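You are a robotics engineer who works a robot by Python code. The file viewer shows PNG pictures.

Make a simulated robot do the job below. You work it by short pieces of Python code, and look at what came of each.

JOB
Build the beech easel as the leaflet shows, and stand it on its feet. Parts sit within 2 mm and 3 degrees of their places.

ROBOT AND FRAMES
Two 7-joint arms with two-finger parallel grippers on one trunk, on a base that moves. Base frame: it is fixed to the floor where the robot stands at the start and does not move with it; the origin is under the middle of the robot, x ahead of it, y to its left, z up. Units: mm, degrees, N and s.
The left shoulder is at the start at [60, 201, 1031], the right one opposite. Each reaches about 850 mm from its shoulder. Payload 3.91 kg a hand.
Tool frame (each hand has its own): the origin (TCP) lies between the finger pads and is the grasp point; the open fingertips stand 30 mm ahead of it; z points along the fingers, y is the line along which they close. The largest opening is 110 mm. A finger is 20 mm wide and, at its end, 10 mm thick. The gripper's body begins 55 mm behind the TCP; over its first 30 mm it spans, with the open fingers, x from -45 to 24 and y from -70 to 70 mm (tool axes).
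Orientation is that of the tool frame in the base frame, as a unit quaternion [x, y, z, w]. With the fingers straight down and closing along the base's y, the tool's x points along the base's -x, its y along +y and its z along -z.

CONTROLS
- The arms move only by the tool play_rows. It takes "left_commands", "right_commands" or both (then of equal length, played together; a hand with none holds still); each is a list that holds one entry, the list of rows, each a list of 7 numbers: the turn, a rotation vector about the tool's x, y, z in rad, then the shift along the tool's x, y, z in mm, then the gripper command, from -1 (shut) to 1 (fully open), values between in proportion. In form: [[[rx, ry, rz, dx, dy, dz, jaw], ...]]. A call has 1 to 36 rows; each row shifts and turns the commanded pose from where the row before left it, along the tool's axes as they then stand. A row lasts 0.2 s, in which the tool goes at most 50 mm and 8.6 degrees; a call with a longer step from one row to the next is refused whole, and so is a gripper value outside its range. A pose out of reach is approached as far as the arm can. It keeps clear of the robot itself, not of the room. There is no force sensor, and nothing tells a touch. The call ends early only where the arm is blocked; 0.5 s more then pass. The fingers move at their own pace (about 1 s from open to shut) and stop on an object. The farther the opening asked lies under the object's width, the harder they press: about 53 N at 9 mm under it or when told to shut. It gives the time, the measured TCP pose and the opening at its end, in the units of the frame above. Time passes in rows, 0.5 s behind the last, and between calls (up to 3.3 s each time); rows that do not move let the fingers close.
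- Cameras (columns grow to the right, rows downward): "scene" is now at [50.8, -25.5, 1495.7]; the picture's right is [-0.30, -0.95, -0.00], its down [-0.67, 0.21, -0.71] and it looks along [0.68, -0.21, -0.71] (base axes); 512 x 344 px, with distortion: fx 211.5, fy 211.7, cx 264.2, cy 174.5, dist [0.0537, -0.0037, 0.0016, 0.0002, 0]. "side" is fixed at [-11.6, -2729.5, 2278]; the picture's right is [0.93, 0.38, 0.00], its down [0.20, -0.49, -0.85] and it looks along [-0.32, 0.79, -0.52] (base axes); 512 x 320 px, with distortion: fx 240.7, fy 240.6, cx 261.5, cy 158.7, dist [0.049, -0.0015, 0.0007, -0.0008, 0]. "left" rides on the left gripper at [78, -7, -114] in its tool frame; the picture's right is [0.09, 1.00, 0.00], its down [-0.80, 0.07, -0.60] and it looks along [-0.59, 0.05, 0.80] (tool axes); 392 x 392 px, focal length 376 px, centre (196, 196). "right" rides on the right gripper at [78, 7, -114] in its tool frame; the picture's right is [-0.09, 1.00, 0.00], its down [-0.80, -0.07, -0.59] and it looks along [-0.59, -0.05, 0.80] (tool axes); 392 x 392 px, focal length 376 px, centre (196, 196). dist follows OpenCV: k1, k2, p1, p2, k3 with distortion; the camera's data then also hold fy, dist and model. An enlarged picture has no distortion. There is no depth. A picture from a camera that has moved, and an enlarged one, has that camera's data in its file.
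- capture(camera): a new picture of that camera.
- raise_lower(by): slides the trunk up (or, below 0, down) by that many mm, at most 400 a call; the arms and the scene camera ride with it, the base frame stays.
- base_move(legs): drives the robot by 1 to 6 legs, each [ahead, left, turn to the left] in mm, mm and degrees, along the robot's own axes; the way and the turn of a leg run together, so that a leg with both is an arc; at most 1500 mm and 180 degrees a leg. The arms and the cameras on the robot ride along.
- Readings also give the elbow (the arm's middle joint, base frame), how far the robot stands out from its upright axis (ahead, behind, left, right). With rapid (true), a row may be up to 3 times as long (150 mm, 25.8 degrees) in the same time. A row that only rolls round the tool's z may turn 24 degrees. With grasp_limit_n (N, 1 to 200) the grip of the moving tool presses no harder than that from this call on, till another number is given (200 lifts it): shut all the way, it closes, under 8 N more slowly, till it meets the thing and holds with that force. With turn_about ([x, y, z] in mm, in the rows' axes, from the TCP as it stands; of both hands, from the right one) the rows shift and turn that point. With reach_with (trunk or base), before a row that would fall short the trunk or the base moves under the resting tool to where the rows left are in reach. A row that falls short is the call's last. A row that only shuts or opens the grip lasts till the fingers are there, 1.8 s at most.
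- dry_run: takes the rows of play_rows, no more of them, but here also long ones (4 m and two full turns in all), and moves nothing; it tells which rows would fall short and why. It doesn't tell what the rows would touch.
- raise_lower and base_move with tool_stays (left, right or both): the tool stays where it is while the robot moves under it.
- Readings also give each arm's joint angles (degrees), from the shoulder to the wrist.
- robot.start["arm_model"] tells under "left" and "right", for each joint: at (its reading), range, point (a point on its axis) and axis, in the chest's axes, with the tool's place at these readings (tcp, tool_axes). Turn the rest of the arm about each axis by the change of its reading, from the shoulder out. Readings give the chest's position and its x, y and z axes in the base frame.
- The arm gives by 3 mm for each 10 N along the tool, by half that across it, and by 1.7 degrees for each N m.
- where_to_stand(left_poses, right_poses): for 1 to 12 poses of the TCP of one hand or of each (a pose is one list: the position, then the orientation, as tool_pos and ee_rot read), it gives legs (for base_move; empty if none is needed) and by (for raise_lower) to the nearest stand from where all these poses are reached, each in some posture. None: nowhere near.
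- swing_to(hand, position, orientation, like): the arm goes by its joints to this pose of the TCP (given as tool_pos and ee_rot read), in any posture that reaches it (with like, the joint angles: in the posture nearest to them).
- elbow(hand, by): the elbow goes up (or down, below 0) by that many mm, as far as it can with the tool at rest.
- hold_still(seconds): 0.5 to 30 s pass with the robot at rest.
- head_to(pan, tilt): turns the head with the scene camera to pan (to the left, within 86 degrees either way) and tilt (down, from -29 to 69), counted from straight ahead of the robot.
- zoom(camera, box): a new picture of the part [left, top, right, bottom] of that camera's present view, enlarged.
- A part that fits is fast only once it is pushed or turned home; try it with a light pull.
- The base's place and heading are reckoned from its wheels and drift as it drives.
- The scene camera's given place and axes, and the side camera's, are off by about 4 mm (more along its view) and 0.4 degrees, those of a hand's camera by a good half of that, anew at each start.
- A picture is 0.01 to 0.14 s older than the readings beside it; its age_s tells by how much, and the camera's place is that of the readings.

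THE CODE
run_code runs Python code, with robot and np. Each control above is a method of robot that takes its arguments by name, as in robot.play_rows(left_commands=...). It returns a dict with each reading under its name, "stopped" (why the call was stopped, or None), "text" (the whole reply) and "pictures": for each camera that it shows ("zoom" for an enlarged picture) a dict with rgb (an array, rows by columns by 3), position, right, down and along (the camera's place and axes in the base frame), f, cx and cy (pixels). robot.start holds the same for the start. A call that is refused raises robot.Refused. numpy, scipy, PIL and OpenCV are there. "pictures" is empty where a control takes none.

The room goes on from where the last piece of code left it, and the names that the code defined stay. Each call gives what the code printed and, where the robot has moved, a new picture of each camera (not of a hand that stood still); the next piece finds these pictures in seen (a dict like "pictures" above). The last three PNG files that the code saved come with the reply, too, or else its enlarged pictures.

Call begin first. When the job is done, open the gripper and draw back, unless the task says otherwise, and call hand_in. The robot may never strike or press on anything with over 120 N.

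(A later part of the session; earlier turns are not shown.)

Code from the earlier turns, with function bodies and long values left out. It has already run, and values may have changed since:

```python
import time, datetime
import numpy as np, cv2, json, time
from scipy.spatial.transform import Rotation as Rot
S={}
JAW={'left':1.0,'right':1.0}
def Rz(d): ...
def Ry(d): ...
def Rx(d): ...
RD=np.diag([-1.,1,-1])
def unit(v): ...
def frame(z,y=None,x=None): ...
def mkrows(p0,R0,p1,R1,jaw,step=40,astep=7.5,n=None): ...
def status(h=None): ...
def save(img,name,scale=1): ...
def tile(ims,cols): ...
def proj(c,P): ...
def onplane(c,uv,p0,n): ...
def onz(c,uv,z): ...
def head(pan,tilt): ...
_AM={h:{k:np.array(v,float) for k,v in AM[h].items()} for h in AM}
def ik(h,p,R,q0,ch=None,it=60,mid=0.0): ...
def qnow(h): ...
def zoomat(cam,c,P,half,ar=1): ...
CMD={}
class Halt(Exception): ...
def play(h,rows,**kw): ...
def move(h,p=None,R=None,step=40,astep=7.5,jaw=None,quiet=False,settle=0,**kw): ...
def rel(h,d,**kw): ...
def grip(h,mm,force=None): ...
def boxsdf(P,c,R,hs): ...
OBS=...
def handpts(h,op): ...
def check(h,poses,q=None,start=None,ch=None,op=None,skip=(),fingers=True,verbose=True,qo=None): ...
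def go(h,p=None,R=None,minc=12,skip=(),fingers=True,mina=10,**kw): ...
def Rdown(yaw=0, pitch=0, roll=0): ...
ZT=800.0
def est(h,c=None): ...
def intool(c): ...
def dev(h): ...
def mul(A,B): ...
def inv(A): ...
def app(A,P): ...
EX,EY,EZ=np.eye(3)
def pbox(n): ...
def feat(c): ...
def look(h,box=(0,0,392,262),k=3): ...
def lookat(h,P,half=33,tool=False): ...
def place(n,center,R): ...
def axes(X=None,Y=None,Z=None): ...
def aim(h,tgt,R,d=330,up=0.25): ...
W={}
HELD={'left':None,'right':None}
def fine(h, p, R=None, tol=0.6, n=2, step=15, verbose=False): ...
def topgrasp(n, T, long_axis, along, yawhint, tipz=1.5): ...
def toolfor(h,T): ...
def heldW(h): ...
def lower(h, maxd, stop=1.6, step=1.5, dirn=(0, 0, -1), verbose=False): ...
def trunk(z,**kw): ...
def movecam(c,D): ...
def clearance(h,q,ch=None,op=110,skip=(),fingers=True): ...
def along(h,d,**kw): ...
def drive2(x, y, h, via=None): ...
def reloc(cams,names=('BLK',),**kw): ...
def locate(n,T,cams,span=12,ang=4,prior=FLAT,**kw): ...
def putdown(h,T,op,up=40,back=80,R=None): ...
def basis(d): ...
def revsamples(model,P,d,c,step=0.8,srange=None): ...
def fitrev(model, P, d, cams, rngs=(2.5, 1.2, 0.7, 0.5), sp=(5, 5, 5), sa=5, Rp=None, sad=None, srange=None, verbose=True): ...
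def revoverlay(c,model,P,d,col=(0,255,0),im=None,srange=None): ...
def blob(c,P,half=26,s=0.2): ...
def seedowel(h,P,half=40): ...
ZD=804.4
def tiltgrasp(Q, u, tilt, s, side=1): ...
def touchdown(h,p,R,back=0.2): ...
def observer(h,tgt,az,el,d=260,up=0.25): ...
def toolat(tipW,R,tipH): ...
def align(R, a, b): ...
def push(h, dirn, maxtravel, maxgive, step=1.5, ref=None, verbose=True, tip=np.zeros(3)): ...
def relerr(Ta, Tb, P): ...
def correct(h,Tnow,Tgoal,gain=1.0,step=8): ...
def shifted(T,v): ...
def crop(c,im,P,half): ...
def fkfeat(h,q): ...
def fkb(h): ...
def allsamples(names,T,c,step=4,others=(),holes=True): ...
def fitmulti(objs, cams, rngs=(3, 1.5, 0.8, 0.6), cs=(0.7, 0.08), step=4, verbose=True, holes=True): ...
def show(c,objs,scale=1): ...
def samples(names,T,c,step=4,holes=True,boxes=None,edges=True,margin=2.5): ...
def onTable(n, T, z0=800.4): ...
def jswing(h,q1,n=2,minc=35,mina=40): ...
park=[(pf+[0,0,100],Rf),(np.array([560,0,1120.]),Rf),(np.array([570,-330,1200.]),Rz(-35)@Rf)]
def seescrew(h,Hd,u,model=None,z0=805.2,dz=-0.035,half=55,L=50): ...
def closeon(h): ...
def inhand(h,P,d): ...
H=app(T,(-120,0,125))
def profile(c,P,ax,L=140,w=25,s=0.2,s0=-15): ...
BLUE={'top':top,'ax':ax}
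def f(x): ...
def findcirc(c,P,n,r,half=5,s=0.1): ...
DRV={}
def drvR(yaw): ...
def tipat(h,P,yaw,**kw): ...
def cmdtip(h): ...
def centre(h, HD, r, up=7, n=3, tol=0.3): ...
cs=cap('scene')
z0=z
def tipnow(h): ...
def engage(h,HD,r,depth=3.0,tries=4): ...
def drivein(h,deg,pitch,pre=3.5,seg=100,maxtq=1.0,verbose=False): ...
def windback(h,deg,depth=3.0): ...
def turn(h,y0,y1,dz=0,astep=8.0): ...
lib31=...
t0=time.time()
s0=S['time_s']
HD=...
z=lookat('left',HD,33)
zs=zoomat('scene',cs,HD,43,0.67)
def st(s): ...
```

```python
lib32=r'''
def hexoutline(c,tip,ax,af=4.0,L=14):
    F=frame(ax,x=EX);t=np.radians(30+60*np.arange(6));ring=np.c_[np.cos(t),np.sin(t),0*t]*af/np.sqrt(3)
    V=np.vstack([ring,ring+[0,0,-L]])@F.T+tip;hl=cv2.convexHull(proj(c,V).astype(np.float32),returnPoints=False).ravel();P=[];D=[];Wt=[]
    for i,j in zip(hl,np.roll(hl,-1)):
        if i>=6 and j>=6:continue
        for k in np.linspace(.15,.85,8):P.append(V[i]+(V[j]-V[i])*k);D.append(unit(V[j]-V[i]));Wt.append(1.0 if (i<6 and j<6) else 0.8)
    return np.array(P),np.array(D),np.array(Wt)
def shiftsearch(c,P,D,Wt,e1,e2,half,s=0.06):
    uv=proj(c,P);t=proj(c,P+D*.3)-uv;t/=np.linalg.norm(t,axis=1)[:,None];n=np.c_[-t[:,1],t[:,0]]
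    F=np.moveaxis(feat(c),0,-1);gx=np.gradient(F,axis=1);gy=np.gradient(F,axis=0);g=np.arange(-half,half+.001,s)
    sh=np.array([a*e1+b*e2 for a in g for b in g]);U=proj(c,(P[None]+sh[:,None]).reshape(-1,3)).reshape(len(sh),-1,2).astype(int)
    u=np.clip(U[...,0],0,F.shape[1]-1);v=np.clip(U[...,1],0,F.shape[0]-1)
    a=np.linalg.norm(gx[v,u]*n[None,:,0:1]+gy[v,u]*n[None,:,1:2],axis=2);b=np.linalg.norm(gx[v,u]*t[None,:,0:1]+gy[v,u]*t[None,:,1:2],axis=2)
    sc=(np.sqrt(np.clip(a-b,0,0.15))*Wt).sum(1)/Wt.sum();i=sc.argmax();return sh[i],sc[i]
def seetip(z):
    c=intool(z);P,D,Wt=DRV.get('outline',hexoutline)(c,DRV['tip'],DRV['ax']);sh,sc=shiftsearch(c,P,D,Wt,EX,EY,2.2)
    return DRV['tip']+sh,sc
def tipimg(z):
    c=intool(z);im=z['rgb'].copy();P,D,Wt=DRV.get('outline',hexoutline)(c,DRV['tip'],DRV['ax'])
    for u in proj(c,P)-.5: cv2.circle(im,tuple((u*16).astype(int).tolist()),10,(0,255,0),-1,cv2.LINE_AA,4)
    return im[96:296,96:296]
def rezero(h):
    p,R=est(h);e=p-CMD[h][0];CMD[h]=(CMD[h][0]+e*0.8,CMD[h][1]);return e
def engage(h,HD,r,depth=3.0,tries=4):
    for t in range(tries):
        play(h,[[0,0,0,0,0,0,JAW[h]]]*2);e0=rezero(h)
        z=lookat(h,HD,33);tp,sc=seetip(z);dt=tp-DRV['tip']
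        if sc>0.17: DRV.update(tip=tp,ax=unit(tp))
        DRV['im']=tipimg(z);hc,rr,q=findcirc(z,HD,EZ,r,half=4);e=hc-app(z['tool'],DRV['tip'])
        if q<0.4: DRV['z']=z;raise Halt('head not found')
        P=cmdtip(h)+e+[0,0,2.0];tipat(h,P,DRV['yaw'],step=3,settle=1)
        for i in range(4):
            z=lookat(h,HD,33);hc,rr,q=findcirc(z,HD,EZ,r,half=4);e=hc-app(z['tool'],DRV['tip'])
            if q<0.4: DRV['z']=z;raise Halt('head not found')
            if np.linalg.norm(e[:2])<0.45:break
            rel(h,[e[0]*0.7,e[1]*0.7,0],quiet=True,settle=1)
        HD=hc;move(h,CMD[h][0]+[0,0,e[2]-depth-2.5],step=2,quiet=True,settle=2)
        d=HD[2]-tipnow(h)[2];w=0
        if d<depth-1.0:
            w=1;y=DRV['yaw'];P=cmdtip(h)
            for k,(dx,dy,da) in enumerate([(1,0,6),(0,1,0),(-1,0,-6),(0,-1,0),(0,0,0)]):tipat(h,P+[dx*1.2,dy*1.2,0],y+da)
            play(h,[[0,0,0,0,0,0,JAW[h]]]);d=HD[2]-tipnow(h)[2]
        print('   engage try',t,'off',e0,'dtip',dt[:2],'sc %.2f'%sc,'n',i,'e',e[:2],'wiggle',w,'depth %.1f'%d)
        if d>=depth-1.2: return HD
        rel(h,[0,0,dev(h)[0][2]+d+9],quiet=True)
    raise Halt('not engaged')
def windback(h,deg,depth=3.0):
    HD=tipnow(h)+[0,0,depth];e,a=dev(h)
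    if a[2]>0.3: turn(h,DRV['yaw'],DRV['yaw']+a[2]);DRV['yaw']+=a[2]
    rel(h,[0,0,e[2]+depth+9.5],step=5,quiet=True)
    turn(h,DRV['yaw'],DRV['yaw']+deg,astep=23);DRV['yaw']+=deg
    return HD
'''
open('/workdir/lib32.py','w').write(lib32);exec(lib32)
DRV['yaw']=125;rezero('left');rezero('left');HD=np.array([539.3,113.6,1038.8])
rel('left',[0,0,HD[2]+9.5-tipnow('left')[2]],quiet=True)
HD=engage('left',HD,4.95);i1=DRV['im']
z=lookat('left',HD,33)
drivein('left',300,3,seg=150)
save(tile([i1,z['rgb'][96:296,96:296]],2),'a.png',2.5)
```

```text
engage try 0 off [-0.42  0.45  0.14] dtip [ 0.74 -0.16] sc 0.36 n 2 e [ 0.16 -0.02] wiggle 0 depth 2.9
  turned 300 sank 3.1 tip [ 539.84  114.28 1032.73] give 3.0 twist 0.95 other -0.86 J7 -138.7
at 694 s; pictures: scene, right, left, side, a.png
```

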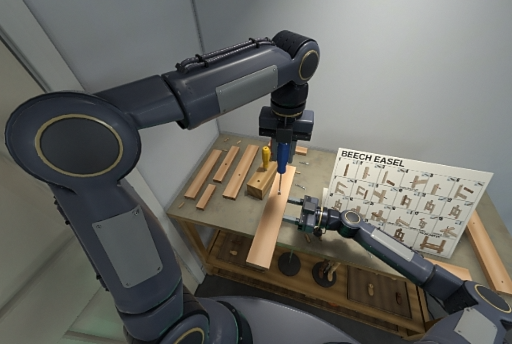

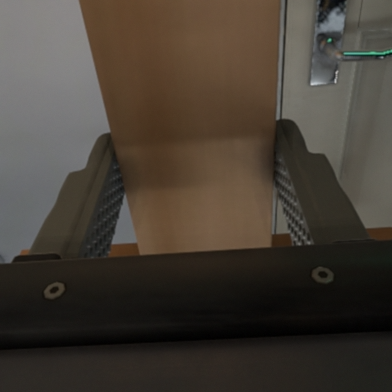

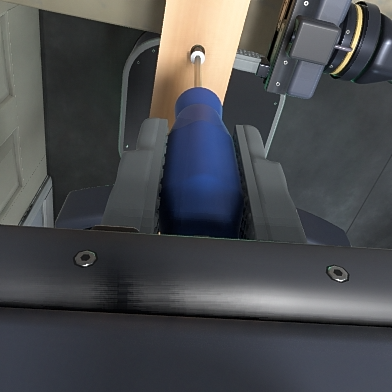

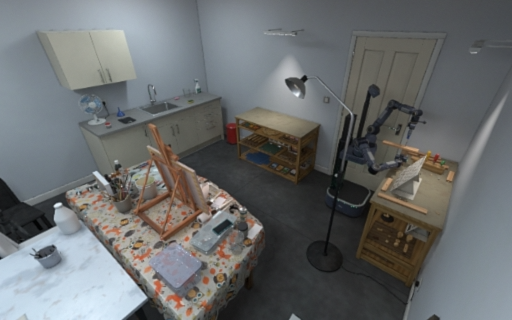

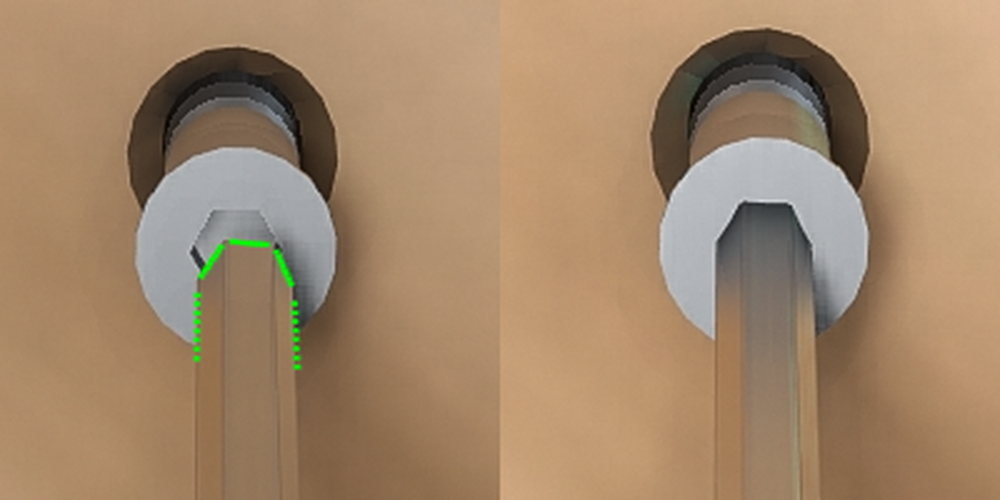

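```python
t0=time.time();s0=S['time_s']
for k in range(4):
    HD=windback('left',301);HD=engage('left',HD,4.95);drivein('left',300,3,seg=150)
print(time.time()-t0,S['time_s']-s0,'left to go',tipnow('left')[2]+3-H[2],S['left_opening'])
zs=zoomat('scene',cs,HD,43,0.67);save(tile([DRV['im'],zs['rgb'][70:270,156:356]],2),'a.png',2.5)
```

```text
engage try 0 off [ 0.22 -0.47  0.42] dtip [ 0.02 -0.04] sc 0.35 n 2 e [ 0.02 -0.13] wiggle 0 depth 3.0
  turned 300 sank 3.1 tip [ 539.64  114.8  1030.01] give 3.3 twist 1.08 other -1.05 J7 -136.4
   engage try 0 off [ 0.52 -0.17  1.68] dtip [0.2  0.02] sc 0.31 n 1 e [0.09 0.12] wiggle 0 depth 2.5
  turned 300 sank 3.7 tip [ 539.74  115.17 1026.28] give 2.8 twist 1.14 other -1.11 J7 -134.6
   engage try 0 off [-2.21  0.2  -1.  ] dtip [ 0.02 -0.04] sc 0.33 n 3 e [ 0.   -0.02] wiggle 0 depth 2.1
  turned 300 sank 2.2 tip [ 540.02  115.75 1024.92] give 3.8 twist 1.28 other -1.20 J7 -132.4
   engage try 0 off [ 1.18 -0.69  0.  ] dtip [0.14 0.02] sc 0.31 n 3 e [-0.64  0.13] wiggle 0 depth 3.1
  turned 300 sank 2.9 tip [ 539.65  115.01 1021.96] give 3.4 twist 1.76 other -1.43 J7 -129.3
187.6414670944214 59.0 left to go 3.5186733281893794 27.0
at 753 s; pictures: scene, left, side, a.png
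```

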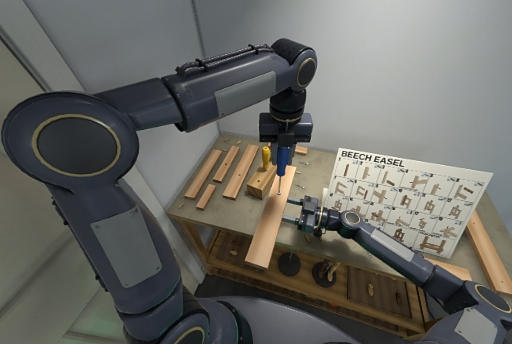

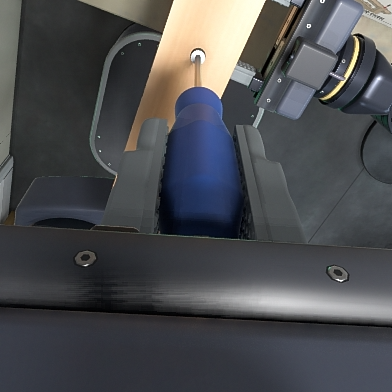

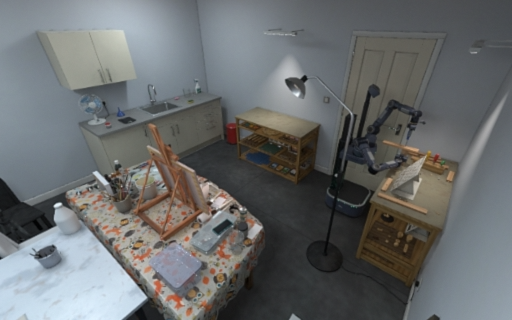

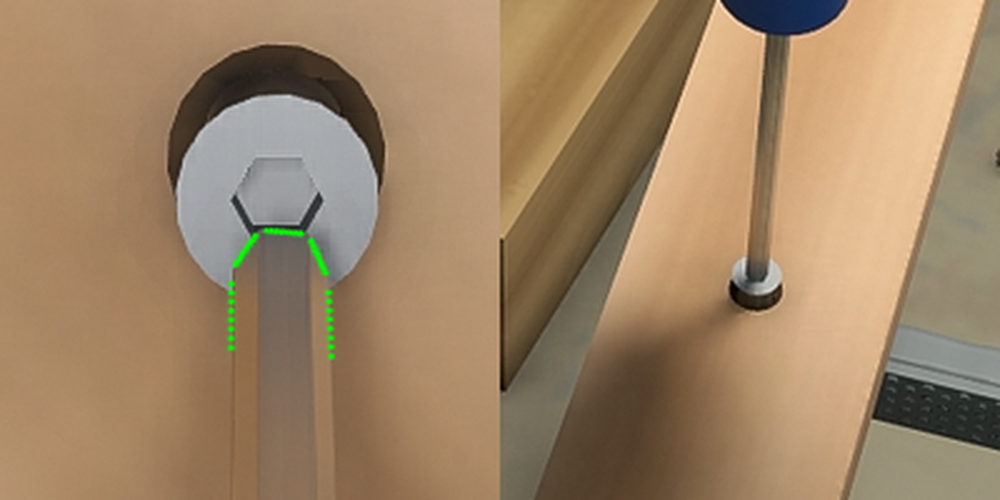

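```python
HD=windback('left',294);HD=engage('left',HD,4.95);i1=DRV['im'];drivein('left',300,3,seg=60,maxtq=1.6,verbose=True)
z=lookat('left',HD,33)
zs=zoomat('scene',cs,HD,43,0.67);save(tile([i1,z['rgb'][96:296,96:296],zs['rgb'][70:270,156:356]],3),'a.png',2.5)
```

```text
left cmd [ 540.8   115.54 1176.7 ] err [-1.3  -0.11  2.38] ang [-0.17  0.18  1.64] open 27.0
left cmd [ 539.6   114.34 1176.7 ] err [-0.64  0.92  2.91] ang [-0.1  -0.    1.63] open 27.0
   engage try 0 off [-0.08  0.79 -0.38] dtip [0.2  0.08] sc 0.32 n 0 e [ 0.1  -0.17] wiggle 1 depth 2.6
    yaw 69.21220188005714 tipz 1022.0 give 3.6 twist 1.63 other -1.29
    yaw 9.212201880057137 tipz 1021.7 give 3.8 twist 1.37 other -1.36
    yaw -50.78779811994286 tipz 1020.9 give 3.6 twist 1.66 other -1.48
    yaw -110.78779811994286 tipz 1020.5 give 3.6 twist 1.69 other -1.50
    yaw -170.78779811994286 tipz 1020.5 give 4.1 twist 1.92 other -1.53
  turned 300 sank 2.0 tip [ 539.45  114.9  1020.47] give 4.1 twist 1.92 other -1.53 J7 -133.2
at 771 s; pictures: scene, right, left, side, a.png
```

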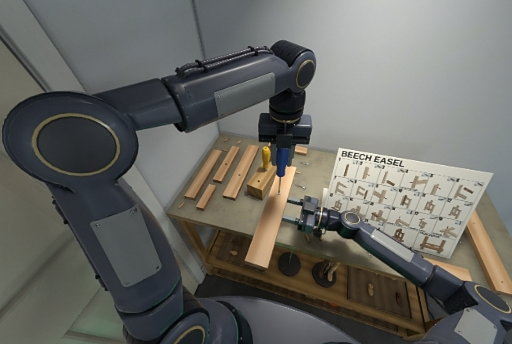

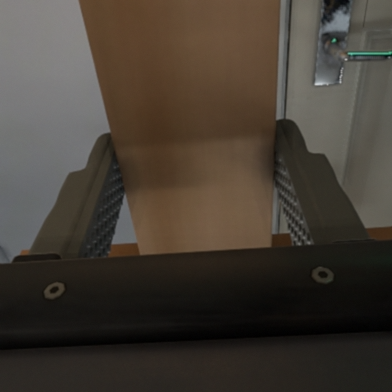

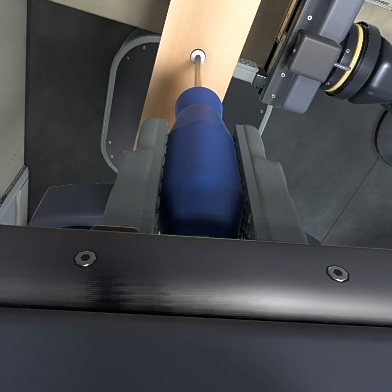

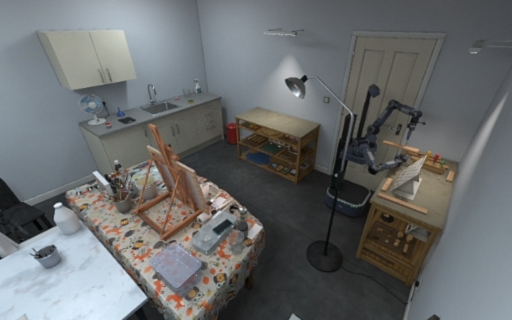

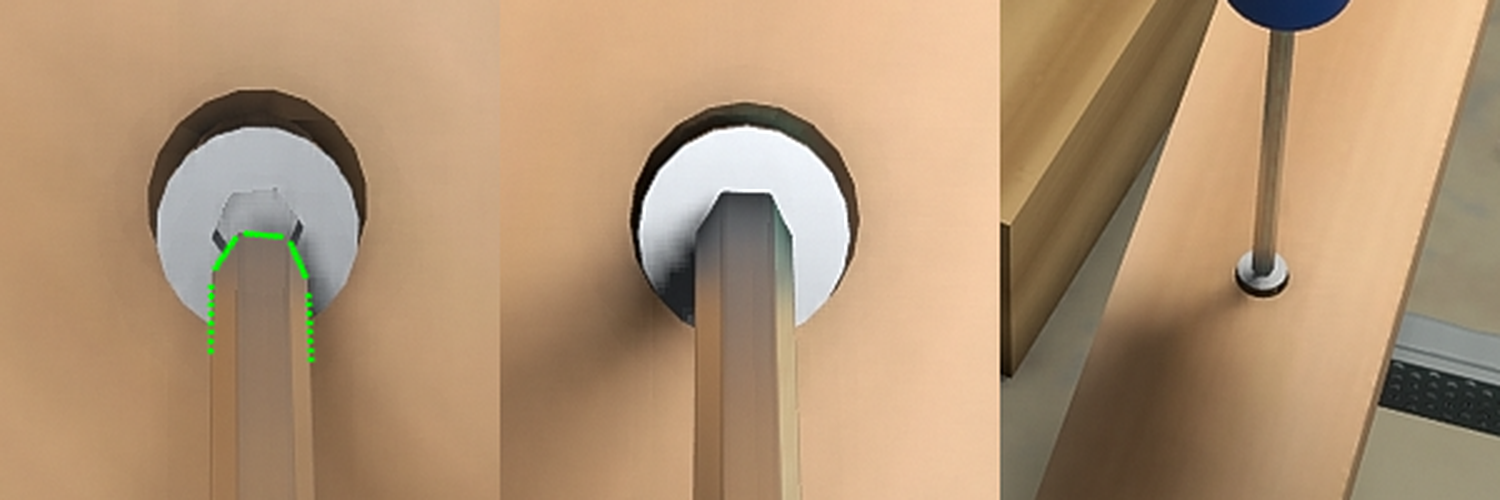

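```python
HD=windback('left',306);HD=engage('left',HD,4.95);i1=DRV['im'];drivein('left',315,3,seg=21,maxtq=1.6,verbose=True)
z=lookat('left',HD,33)
zs=zoomat('scene',cs,HD,43,0.67);save(tile([i1,z['rgb'][96:296,96:296],zs['rgb'][70:270,156:356]],3),'a.png',2.5)
```

```text
engage try 0 off [-0.4   0.04 -0.33] dtip [ 0.26 -0.04] sc 0.27 n 3 e [-0.55 -0.14] wiggle 0 depth 3.8
    yaw 116.13548021216903 tipz 1019.7 give 3.7 twist 1.87 other -1.47
    yaw 95.13548021216903 tipz 1019.5 give 3.7 twist 1.92 other -1.51
    yaw 74.13548021216903 tipz 1019.2 give 3.6 twist 1.55 other -1.54
    yaw 53.13548021216903 tipz 1018.8 give 3.3 twist 1.97 other -1.59
    yaw 32.13548021216903 tipz 1019.0 give 3.8 twist 1.92 other -1.56
    yaw 11.135480212169028 tipz 1018.4 give 3.4 twist 2.04 other -1.62
    yaw -9.864519787830972 tipz 1018.5 give 3.7 twist 2.03 other -1.61
    yaw -30.86451978783097 tipz 1018.4 give 3.8 twist 1.76 other -1.59
    yaw -51.86451978783097 tipz 1018.4 give 3.9 twist 1.97 other -1.65
    yaw -72.86451978783097 tipz 1017.9 give 3.6 twist 1.60 other -1.62
    yaw -93.86451978783097 tipz 1018.3 give 4.2 twist 1.59 other -1.64
    yaw -114.86451978783097 tipz 1018.0 give 4.1 twist 1.98 other -1.58
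    yaw -135.86451978783097 tipz 1018.1 give 4.4 twist 2.01 other -1.74
    yaw -156.86451978783097 tipz 1018.0 give 4.5 twist 2.00 other -1.68
    yaw -177.86451978783097 tipz 1017.4 give 4.0 twist 1.97 other -2.09
  turned 315 sank 2.4 tip [ 540.98  116.11 1017.39] give 4.0 twist 1.97 other -2.09 J7 -139.4
at 802 s; pictures: scene, left, side, a.png
```

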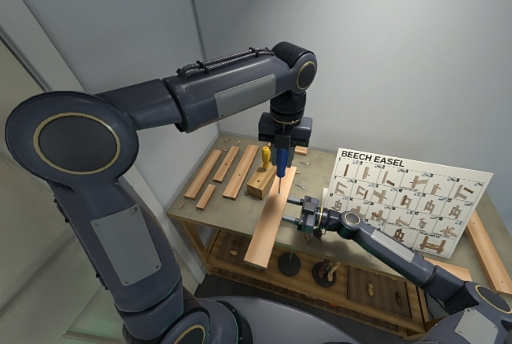

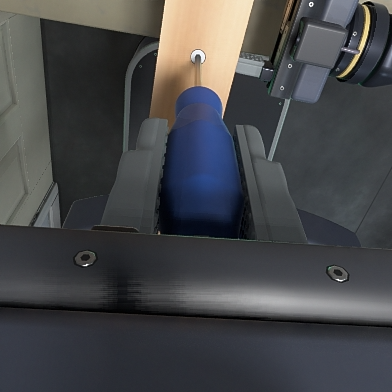

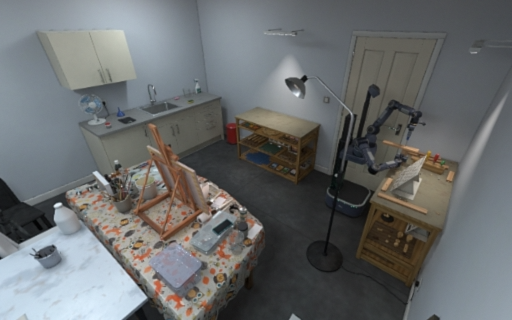

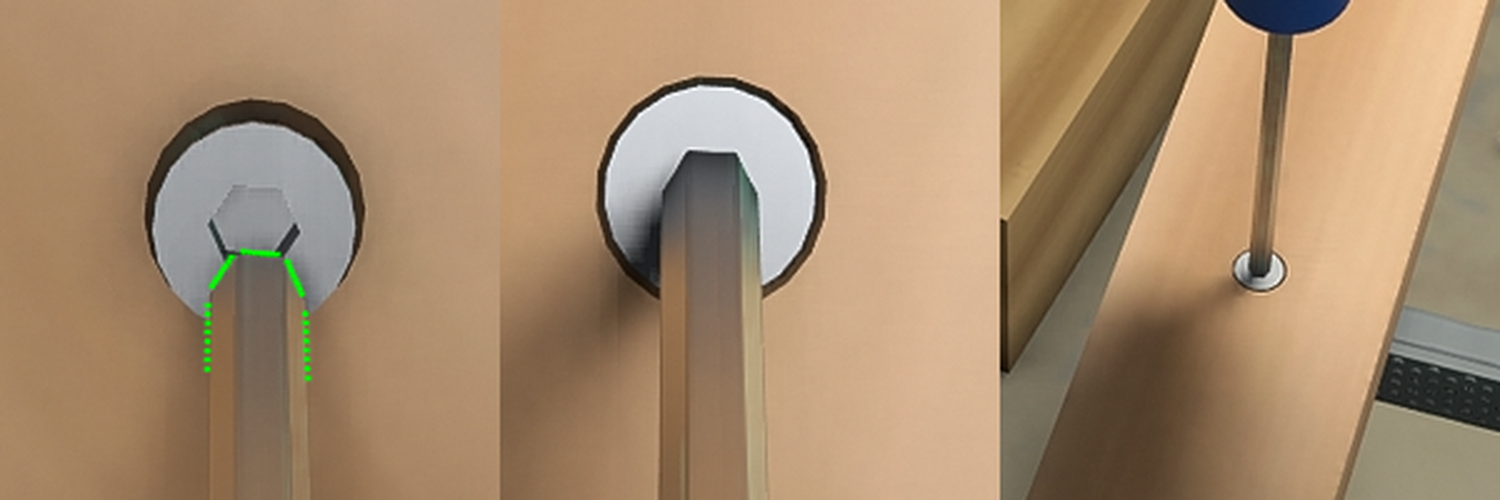

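```python
print(S['left_opening'],dev('right'))
for k in range(3):
    turn('left',DRV['yaw'],DRV['yaw']-4);DRV['yaw']-=4;play('left',[[0,0,0,0,0,0,-1]])
    print(DRV['yaw'],dev('left'),dev('right'),S['left_opening'])
    if dev('left')[1][2]>3.2 or dev('right')[1][2]<-3.2:break
z=lookat('left',HD,33);save(z['rgb'][96:296,96:296],'a.png',2.5)
```

```text
26.9 (array([-0.21, -1.56,  0.58]), array([ 0.13,  0.29, -2.09]))
-181.86451978783097 (array([0.07, 1.67, 3.73]), array([ 0.14, -0.06,  2.01])) (array([-0.29, -1.74,  0.77]), array([ 0.16,  0.22, -2.29])) 26.9
-185.86451978783097 (array([0.16, 1.58, 3.66]), array([0.01, 0.08, 2.19])) (array([-0.75, -1.36,  0.9 ]), array([ 0.21,  0.27, -2.34])) 27.2
-189.86451978783097 (array([0.37, 1.26, 4.  ]), array([0.06, 0.07, 2.4 ])) (array([-0.45, -1.36,  0.93]), array([ 0.26,  0.32, -2.6 ])) 28.0
at 805 s; pictures: scene, right, left, side, a.png
```

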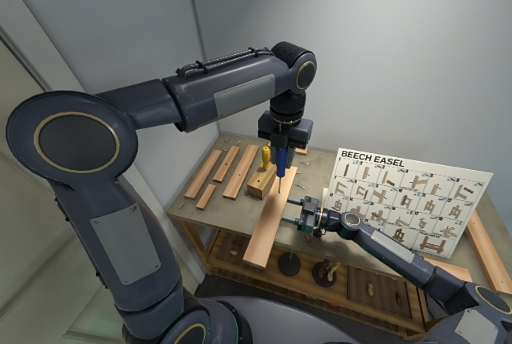

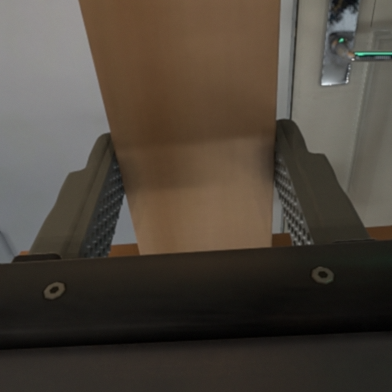

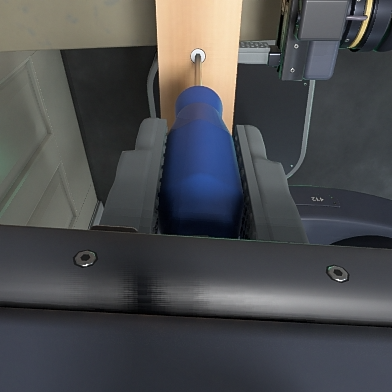

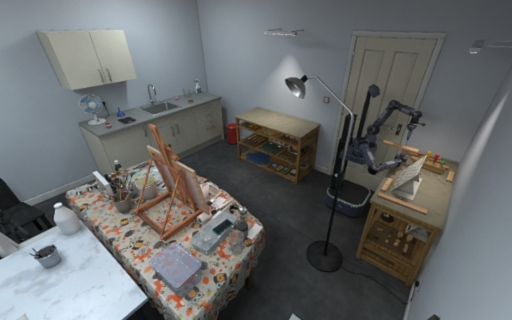

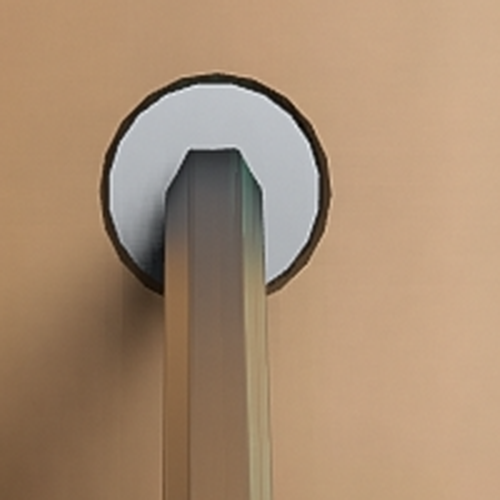

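```python
lib33=r'''
def stowdriver(h,hole,yaw=-5,skip=('tools','block')):
    R=drvR(yaw);P=np.array(hole,float)
    go(h,P+[0,0,12]-R@DRV['tip'],R,step=20,quiet=True,skip=skip,settle=2);rezero(h)
    z=lookat(h,P,33);hc,rr,q=findcirc(z,P,EZ,5.4,half=7);e=hc-app(z['tool'],DRV['tip']);print('block hole',hc,q,e)
    if q<0.4: raise Halt('hole not found')
    rel(h,[e[0],e[1],0],quiet=True,settle=1);rel(h,[0,0,e[2]-10],step=6,quiet=True,settle=1)
    if dev(h)[0][2]>3: raise Halt('blocked at the mouth')
    rel(h,[0,0,-44],step=11,quiet=True,settle=1);print(dev(h))
    t,g=lower(h,14,stop=1.3,step=1.5);print('bottom',t,g,tipnow(h))
    rel(h,[0,0,g-0.5],quiet=True);grip(h,52);HELD[h]=None;along(h,-75,step=15,quiet=True)
'''
open('/workdir/lib33.py','w').write(lib33);exec(lib33)
turn('left',DRV['yaw'],DRV['yaw']+14,astep=5);DRV['yaw']+=14;print(dev('left'),dev('right'),S['left_opening'])
rel('left',[0,0,35],step=6,quiet=True)
turn('left',DRV['yaw'],-5,astep=20)
go('left',[520,240,1215],drvR(-5),quiet=True)
go('left',[590,250,1090],drvR(-5),step=25,quiet=True,skip=('tools',))
BLUE['hole']=np.array([692.3,227.5,871.])
stowdriver('left',BLUE['hole'])
```

```text
(array([-0.5 ,  0.34,  4.01]), array([-0.05,  0.37, -0.66])) (array([-0.87, -1.05,  0.97]), array([0.26, 0.06, 0.03])) 27.4
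block hole [691.17 228.15 871.  ] 0.9166666666666666 [ -0.59   2.36 -13.4 ]
(array([0.42, 1.05, 1.83]), array([ 0.08,  0.11, -0.29]))
bottom 13.5 2.4450549111605824 [691.91 229.62 807.5 ]
left opening 52.3
at 825 s; pictures: scene, right, left, side, 1303_zoom.png
```

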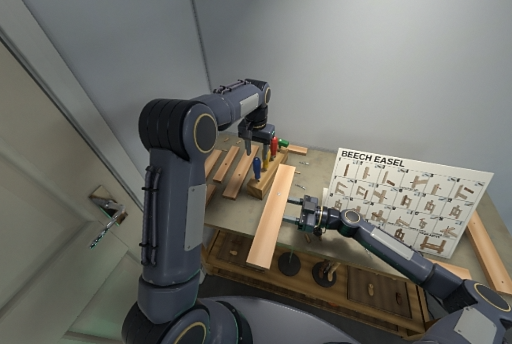

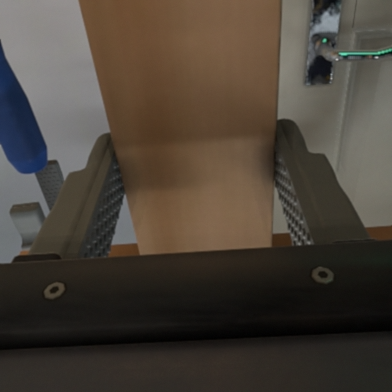

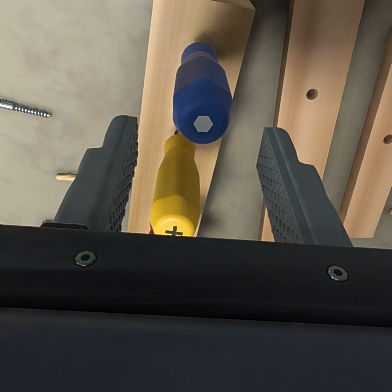

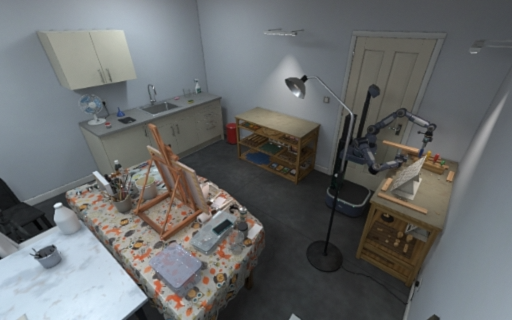

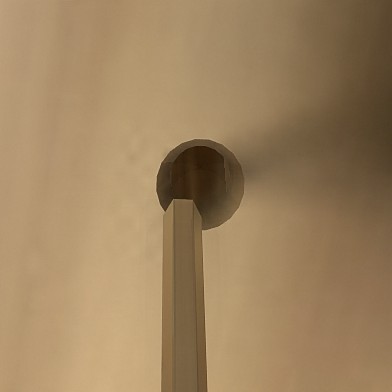

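```python
NOTES='''
libs /workdir/lib1..lib33.py exec in order. Bench frame T: top z 800.4, x 491..1029, y -680..552, walls x 1037, y 560. Easel frame E: X right, Y back, Z up.
done: steps 1-4 (UL+LR+dowel+screw). Dowel: 13 deep in faces, ~30-45 N. confirmat: ~10 strokes, seats at twist ~2.3 deg
'''
open('/workdir/notes.txt','w').write(NOTES)
go('left',[560,260,1130],RD,quiet=True,skip=('tools',))
go('left',[500,270,1260],RD,quiet=True,jaw=110)
move('right',*est('right'),quiet=True)
for pp,RR in park: go('right',pp,RR,step=25,quiet=True)
trunk(1144);status()
drive2(205,140,-90,via=(130,60))
head(75,50)
```

```text
chest [115.9, -2.1, 1137.9] None
left [ 500.93  268.4  1331.8 ] x [-1.    0.01  0.01] z [-0.01  0.01 -1.  ] open 110.0 J [-33.7, 7.0, -18.8, 74.4, -17.8, 103.9, 10.2]
right [ 568.61 -331.25 1267.4 ] x [-0.01 -0.01 -1.  ] z [ 0.58  0.82 -0.01] open 59.2 J [96.4, 60.8, 107.2, 93.3, -0.9, 55.4, -72.3]
base [124.71  62.22   0.98] None [502.0, 287.0, 361.0, 592.0]
base [202.57 140.56 -92.52] None [501.0, 287.0, 361.0, 591.0]
at 854 s; pictures: scene, right, left, side
```

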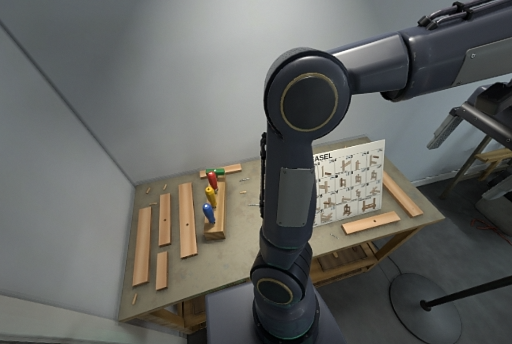

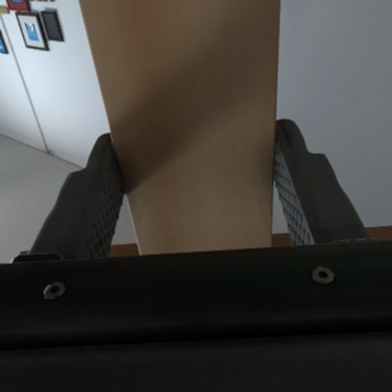

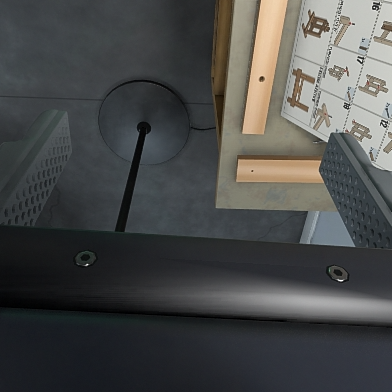

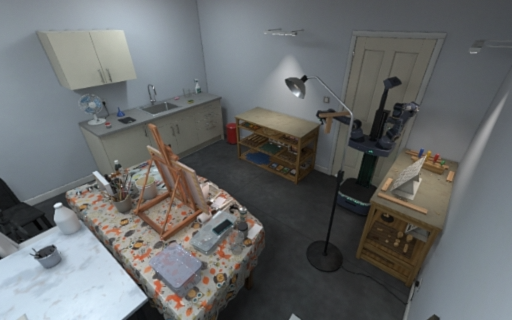

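```python
p=np.array([730,200,1280.]);R=Rdown(0,-8)
q,e=ik('left',p,R,[85,15,-30,85,10,85,0]);print(q,e)
jswing('left',q,2)
c=look('left');D=reloc([c],('BLK','UR','FL'),span=35,ang=4,st=2);c=movecam(c,D)
save(show(c,[('BLK',W['BLK']),('UR',W['UR']),('TR',W['TR'])]),'a.png',0.8)
```

```text
[ 83.58  -8.85 -31.93  77.28   0.82  99.51 -23.14] 0.006003657878316877
jswing (148.36770519852763, 'leaf:f') arm 279 zmin 1250
swing left err [-0.18  1.29 -0.54] [-0.18 -0.05 -0.18] J [ 20.6  -1.4 -29.7  76.1  -8.7 101.6  -6.8] elbow [ 519.11   77.17 1460.  ]
swing left err [-1.04  1.49 -0.29] [0.17 0.15 0.15] J [ 80.9  -8.7 -34.6  76.9   0.4  99.6 -23.1] elbow [ 473.6    79.84 1470.6 ]
search -1.0 [  5. -11.   0.]
fit ['BLK'] d [-0.34  0.81 -0.54 -0.   -0.    0.02] sd [0.39 0.09 0.35 0.05 0.05 0.03] n 121 med 0.04 inl 0.98 
reloc: turn 0.98 shift at landmark [-2.76  9.73  0.  ] base [200.8  140.18 -91.54]
at 859 s; pictures: scene, left, side, a.png
```

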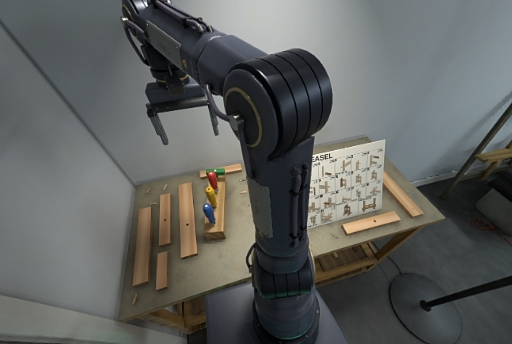

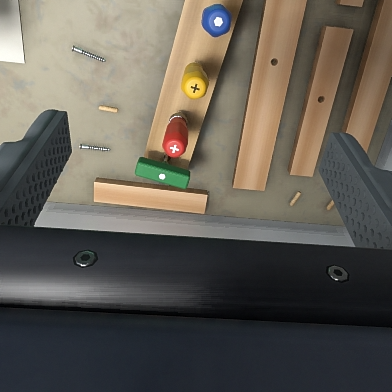

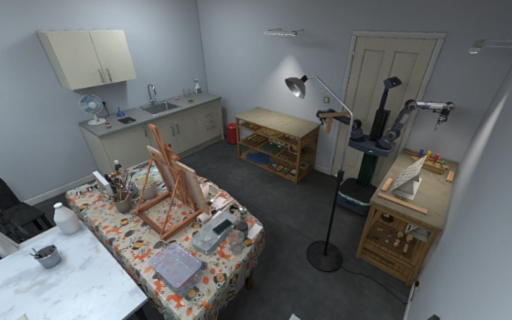

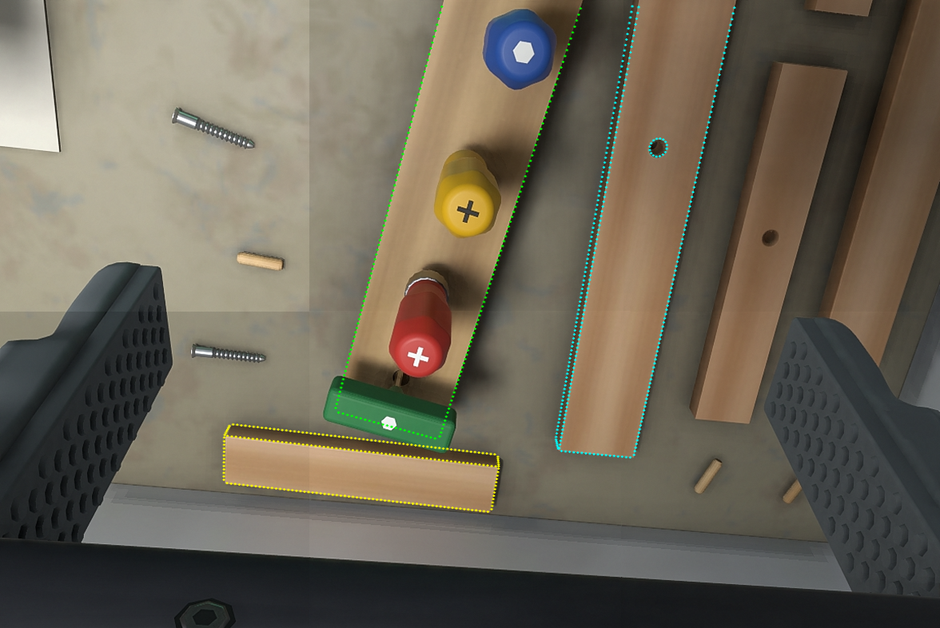

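```python
lib34=r'''
def partobs(key,n,T,m=0):
    lo,hi=pbox(n);OBS[key]=(app(T,(lo+hi)/2),T[1],(hi-lo)/2+m)
'''
exec(lib34);open('/workdir/lib34.py','w').write(lib34)
print('tee',onz(c,np.array([388,423])/.8,938),onz(c,np.array([326,398])/.8,935),onz(c,np.array([453,432])/.8,935))
OBS['tee']=(np.array([891,186,925.]),Rz(-12),np.array([15,50,18.]))
OBS['tools']=(np.array([758,213,900.]),Rz(-11),np.array([88,22,98.]))
for n in ('UR','FL','LE','CL'): partobs(n,n,W[n])
W['TR']=locate('TR',W['TR'],[c],span=5,ang=2,prior=[5,5,.3,.05,.05,3]);print(app(W['TR'],(0,0,310)))
R=Rdown(0,15);A_=np.array([992,112,820.6]);p=A_-R@[10,0,30]
o=check('left',[([850,100,1150],Rdown(0,5)),(p+[0,0,120],R),(p,R),(p+[-25,0,0],R)],op=0,skip=('table',))
```

```text
tee [890.03 184.13 938.  ] [879.26 148.26 935.  ] [893.59 221.69 935.  ]
search 0.0 [1. 1. 0.]
fit ['TR'] d [-0.11 -0.39 -0.21  0.   -0.01 -0.09] sd [0.16 0.12 0.28 0.05 0.05 0.05] n 180 med 0.15 inl 0.85 
[992.09 163.74 809.75]
chk [ 850.  100. 1150.] ikerr 0.0 clear 137 tools:f arm 279 [ 73.   3. -23.  85.   4.  67.  -6.]
chk [994. 112. 972.] ikerr 0.0 clear 15 back:45 arm 279 [ 84.  35. -20.  68.  21.  44. -16.]
chk [994. 112. 852.] ikerr 0.0 clear 14 tee:63 arm 279 [ 86.  49. -16.  66.  25.  33. -19.]
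chk [969. 112. 852.] ikerr 0.0 clear 15 tee:57 arm 279 [ 86.  46. -15.  74.  26.  28. -22.]
at 859 s; pictures: none, as the robot has not moved
```

```python
R=Rdown(0,18);p=np.array([990,110,820.6])-R@[10,0,30]
go('left',[850,100,1150],Rdown(0,5),jaw=0,quiet=True)
go('left',p+[-10,0,120],R,quiet=True,minc=10)
go('left',p+[0,0,6],R,step=20,quiet=True,minc=8,settle=1);rezero('left')
print(lower('left',12,stop=2.2,step=1.5),est('left')[0]-p)
rel('left',[-26,0,0],step=4,settle=1)
rel('left',[-10,0,130],step=20,quiet=True)
R=Rdown(70,-5);go('left',[900,90,1130],Rdown(30,0),jaw=110,quiet=True);go('left',aim('left',[970,160,815],R,400)+[-25,0,0],R,settle=2,quiet=True)
c=look('left');T=locate('TR',shifted(W['TR'],[-15,0,0]),[c],span=15,ang=12,prior=[5,5,.3,.05,.05,3]);W['TR']=T;print(app(T,(0,0,310)),T[1][:,0])
save(show(c,[('TR',T)]),'a.png',0.7)
```

```text
(12.0, np.float64(2.7751325287621285)) [ 1.07 -2.27 -1.28]
left cmd [965.67 107.45 847.78] err [ 2.04 -0.4   3.53] ang [-0.23 -0.63 -0.14] open 0.0
search -8.5 [ 3.  -1.5  0. ]
fit ['TR'] d [ 0.01 -0.7  -0.26 -0.01 -0.01 -0.39] sd [0.06 0.07 0.28 0.05 0.05 0.04] n 135 med 0.11 inl 0.67 
[980.69 161.35 809.49] [0.19 0.98 0.  ]
at 877 s; pictures: scene, left, side, a.png
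```

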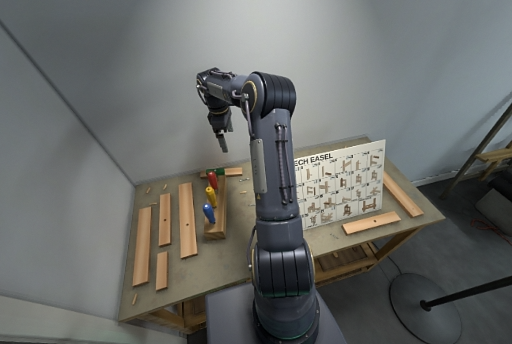

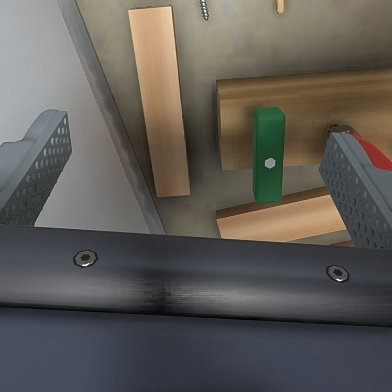

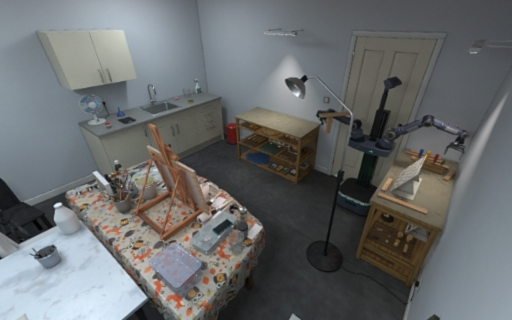

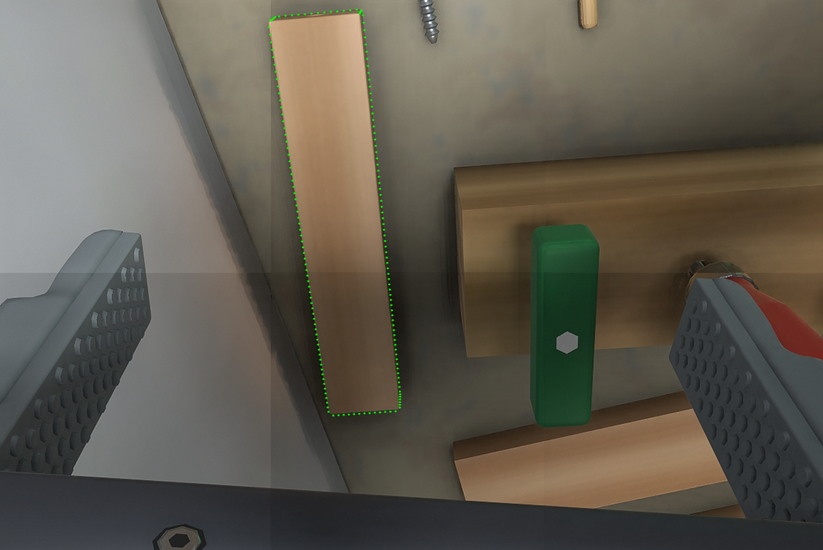

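```python
p,R=topgrasp('TR',W['TR'],0,-60,80,tipz=3.5)
tipc=p+R[:,2]*30;L=W['TR'][1][:,0];Rl=Rot.from_rotvec(L*np.radians(-5)).as_matrix()@R;pl=tipc-Rl[:,2]*30;print(Rl[:,2],pl)
o=check('left',[(pl+[-15,0,160],Rl),(pl-Rl[:,2]*40,Rl),(pl,Rl)],op=56,skip=('table',))
if min(x[1][0] for x in o)>9 and max(x[0] for x in o)<1:
    go('left',pl+[-15,0,160],Rl,jaw=56,quiet=True,minc=9)
    go('left',pl-Rl[:,2]*40,Rl,step=20,quiet=True,minc=9);fine('left',pl-Rl[:,2]*28,Rl)
    along('left',28,step=10,settle=1);print(closeon('left'))
    rel('left',[-3,0,20],step=6)
    T0=mul(inv((pl,R)),W['TR']);HELD['left']=('TR',mul(inv((p,R)),W['TR']))
    rel('left',[-12,0,130],step=15)
    go('left',[880,100,1150],Rdown(80),quiet=True)
    c=look('left');T=locate('TR',heldW('left'),[c],span=4,ang=2,prior=[2,2,2,3,3,1]);HELD['left']=('TR',mul(inv(c['tool']),T))
    save(show(c,[('TR',T)]),'a.png',0.6)
```

```text
[ 0.09 -0.02 -1.  ] [966.86 102.91 833.39]
chk [952. 103. 993.] ikerr 0.0 clear 32 back:0 arm 279 [ 74.  34. -36.  70.  29.  59.  60.]
chk [963. 104. 873.] ikerr 0.0 clear 12 tee:12 arm 279 [ 78.  48. -31.  66.  35.  49.  57.]
chk [967. 103. 833.] ikerr 0.0 clear 12 tee:14 arm 279 [ 80.  53. -30.  63.  37.  46.  56.]
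left cmd [966.76 103.86 833.82] err [-0.98 -1.14  0.26] ang [-0.34 -0.35 -0.13] open 55.8
left opening 40.8
left opening 39.1
39.1
left cmd [963.76 103.86 853.82] err [-1.   -1.19 -1.74] ang [-0.05  0.06 -0.11] open 39.1
left cmd [951.76 103.86 983.82] err [-0.59 -0.32 -0.9 ] ang [-0.02 -0.04 -0.15] open 39.1
search -0.5 [0.5 0.5 0. ]
fit ['TR'] d [-1.06  0.03 -0.47  0.06  1.22  0.5 ] sd [0.2  0.13 0.7  0.48 0.74 0.13] n 55 med 0.05 inl 1.00
at 892 s; pictures: scene, left, side, a.png
```

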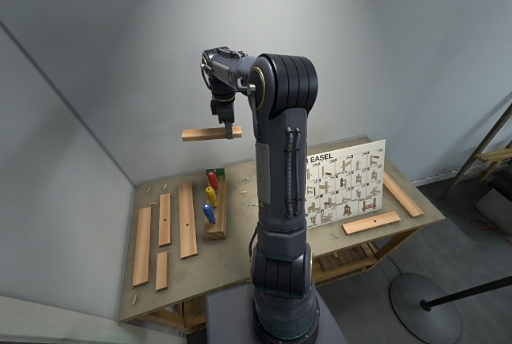

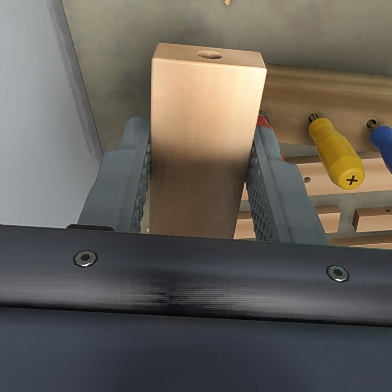

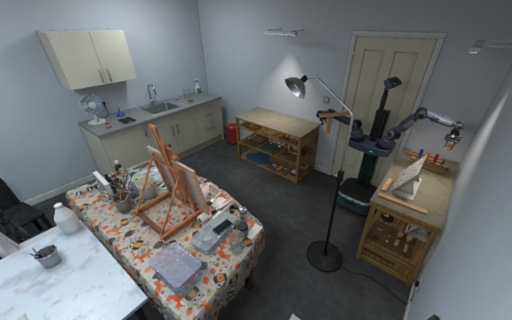

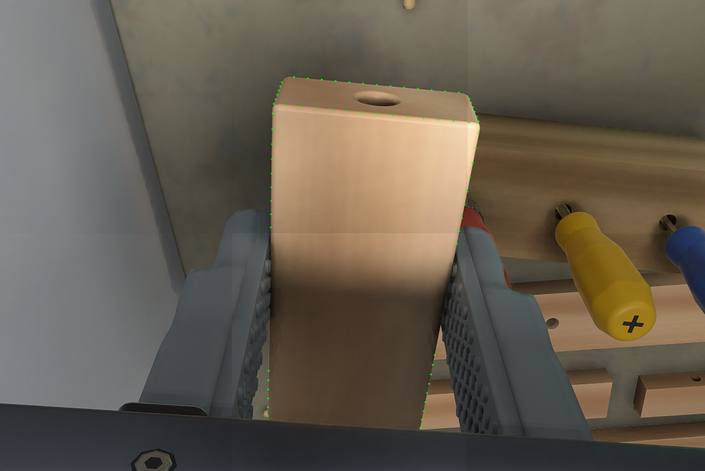

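```python
Tn=place('TR',[583,290,810.3],axes(Y=EZ,X=EY));p,R=toolfor('left',Tn)
o=check('left',[([720,150,1150],R),(p+[0,0,300],R),(p+[0,0,20],R)],op=56)
for pp in ([720,150,1150],p+[0,0,300]): go('left',pp,R,quiet=True)
W['TR']=onTable('TR',putdown('left',Tn,56,back=100));partobs('TR','TR',W['TR']);print(qnow('left'))
lib35=r'''
def smallgrasp(Q,u,mode,skew,pitch,roll,side,s=0):
    u=Rz(skew)@unit([u[0],u[1],0]);x=(u if mode=='side' else np.cross(EZ,u))*side
    R=frame(-EZ,x=x)@Ry(-pitch)@Rx(roll);w=4 if mode=='side' else 15
    pts=np.array([[a,b,30.] for a in (-10,10) for b in (-w-9,w+9)]);lo=(pts@R.T)[:,2].min()
    cx=0 if abs(pitch)<3 else 10*np.sign(pitch)*min(1,abs(pitch)/25)
    p=np.array(Q,float)+u*s-R@np.array([cx,0,30.]);p[2]=ZT+0.4-lo
    return p,R
def plansmall(h,Q,u,modes=('side','end'),skews=(0,-15,15,-28,28),pitches=(0,-15,15,-30,30),rolls=(0,-7,7),sides=(1,-1),q0=None,need=20,top=3,s=0):
    q0=qnow(h) if q0 is None else q0;out=[];rg=_AM[h]['range']
    for mode in modes:
        for sk in (skews if mode=='side' else (0,)):
            for sd in sides:
                for pt in pitches:
                    for rl in (rolls if mode=='side' else (0,)):
                        p,R=smallgrasp(Q,u,mode,sk,pt,rl,sd,s);op=44 if mode=='end' else 22+abs(sk)*0.55
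                        f,b=handpts(h,op);P=app((p,R),np.vstack([f,b]));cl=min(boxsdf(P,*o).min() for k,o in OBS.items() if k!='table')
                        if cl<6:continue
                        out.append([min(cl,need)-abs(sk)*0.2-abs(pt)*0.08-abs(rl)*0.5-(3 if mode=='end' else 0),mode,sk,pt,rl,sd,op,p,R,cl])
    out.sort(key=lambda t:-t[0]);res=[]
    for o in out[:60]:
        p,R=o[7],o[8];q,e=ik(h,p,R,q0,it=40)
        if e>1:continue
        q2,e2=ik(h,p+[0,0,90],R,q,it=20);m=min(np.minimum(q-rg[:,0],rg[:,1]-q).min(),np.minimum(q2-rg[:,0],rg[:,1]-q2).min());cl=clearance(h,q,None,o[6],('table',))
        if e2>1 or m<8 or cl[0]<6:continue
        res.append((o[0]-max(0,min(need,o[9])-cl[0])-np.abs(q-q0).max()*0.02,o,q,cl))
        if len(res)>=12:break
    res.sort(key=lambda t:-t[0])
    for sc,o,q,cl in res[:top]: print('  plan',o[1:7],'clear %.0f %s'%cl,q.round())
    return res[0][1] if res else None
'''
open('/workdir/lib35.py','w').write(lib35);exec(lib35)
FAR=[([844,88],[0.07,1]),([898,474],[0.07,1]),([978,425],[0.94,-0.34]),([980,496],[0.94,-0.34]),([537,512],[0.98,-0.17])]
t0=time.time()
for Q,u in FAR: print(Q);plansmall('left',[*Q,ZD],u,q0=np.array([105,40,-20,80,10,55,0.]))
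print(time.time()-t0)
```

```text
chk [ 720.  150. 1150.] ikerr 0.0 clear 117 tools:held arm 279 [ 58. -19. -38. 107. -11.  67.  88.]
chk [ 583.  229. 1135.] ikerr 0.0 clear 83 shoulders arm 257 [ 69. -43. -43. 124. -23.  69.  77.]
chk [583. 229. 855.] ikerr 0.3 clear 14 UR:held arm 262 [ -13.  -40. -137.  136. -109.   12.  154.]
left cmd [ 582.68  229.5  1134.9 ] err [ 1.4   4.6  -1.73] ang [-0.29 -0.06 -0.47] open 39.1
touch after 5 give 1.6
left opening 56.1
[ 89.8  18.3 -49.4 139.4  69.   30.8 -15.8]
[844, 88]
  plan ['side', 0, -15, 0, 1, 22.0] clear 21 tools:66 [ 84.  41.  -2.  92. -30.  31. -61.]
  plan ['side', 0, 15, 0, -1, 22.0] clear 27 tee:45 [ 59.  47. -40.  92.  22.  30.  79.]
  plan ['side', 15, -15, 0, 1, 30.25] clear 20 tools:69 [ 84.  42.  -3.  89. -24.  36. -53.]
[898, 474]
[978, 425]
  plan ['side', 28, -30, 0, 1, 37.400000000000006] clear 31 UR:f [118.  63. -19.  51.  71.  36. 112.]
  plan ['side', 15, -30, 7, 1, 30.25] clear 33 UR:f [118.  63. -17.  53.  71.  35.  99.]
  plan ['side', 28, -30, 7, 1, 37.400000000000006] clear 28 UR:f [113.  62. -23.  56.  71.  29. 114.]
[980, 496]
  plan ['end', 0, 30, 0, -1, 44] clear 10 back:0 [115.  75. -33.  23.  23.  45.  43.]
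[537, 512]
  plan ['side', -15, 30, 7, 1, 30.25] clear 15 leftwall:0 [119.  61. -41.  94.  45.  28.  70.]
  plan ['side', -28, 30, 0, 1, 37.400000000000006] clear 12 LE:f [121.  60. -39.  93.  42.  28.  61.]
  plan ['side', 0, 30, 7, 1, 22.0] clear 7 leftwall:0 [118.  65. -47.  87.  44.  42.  86.]
4.304704427719116
at 908 s; pictures: scene, left, side
```

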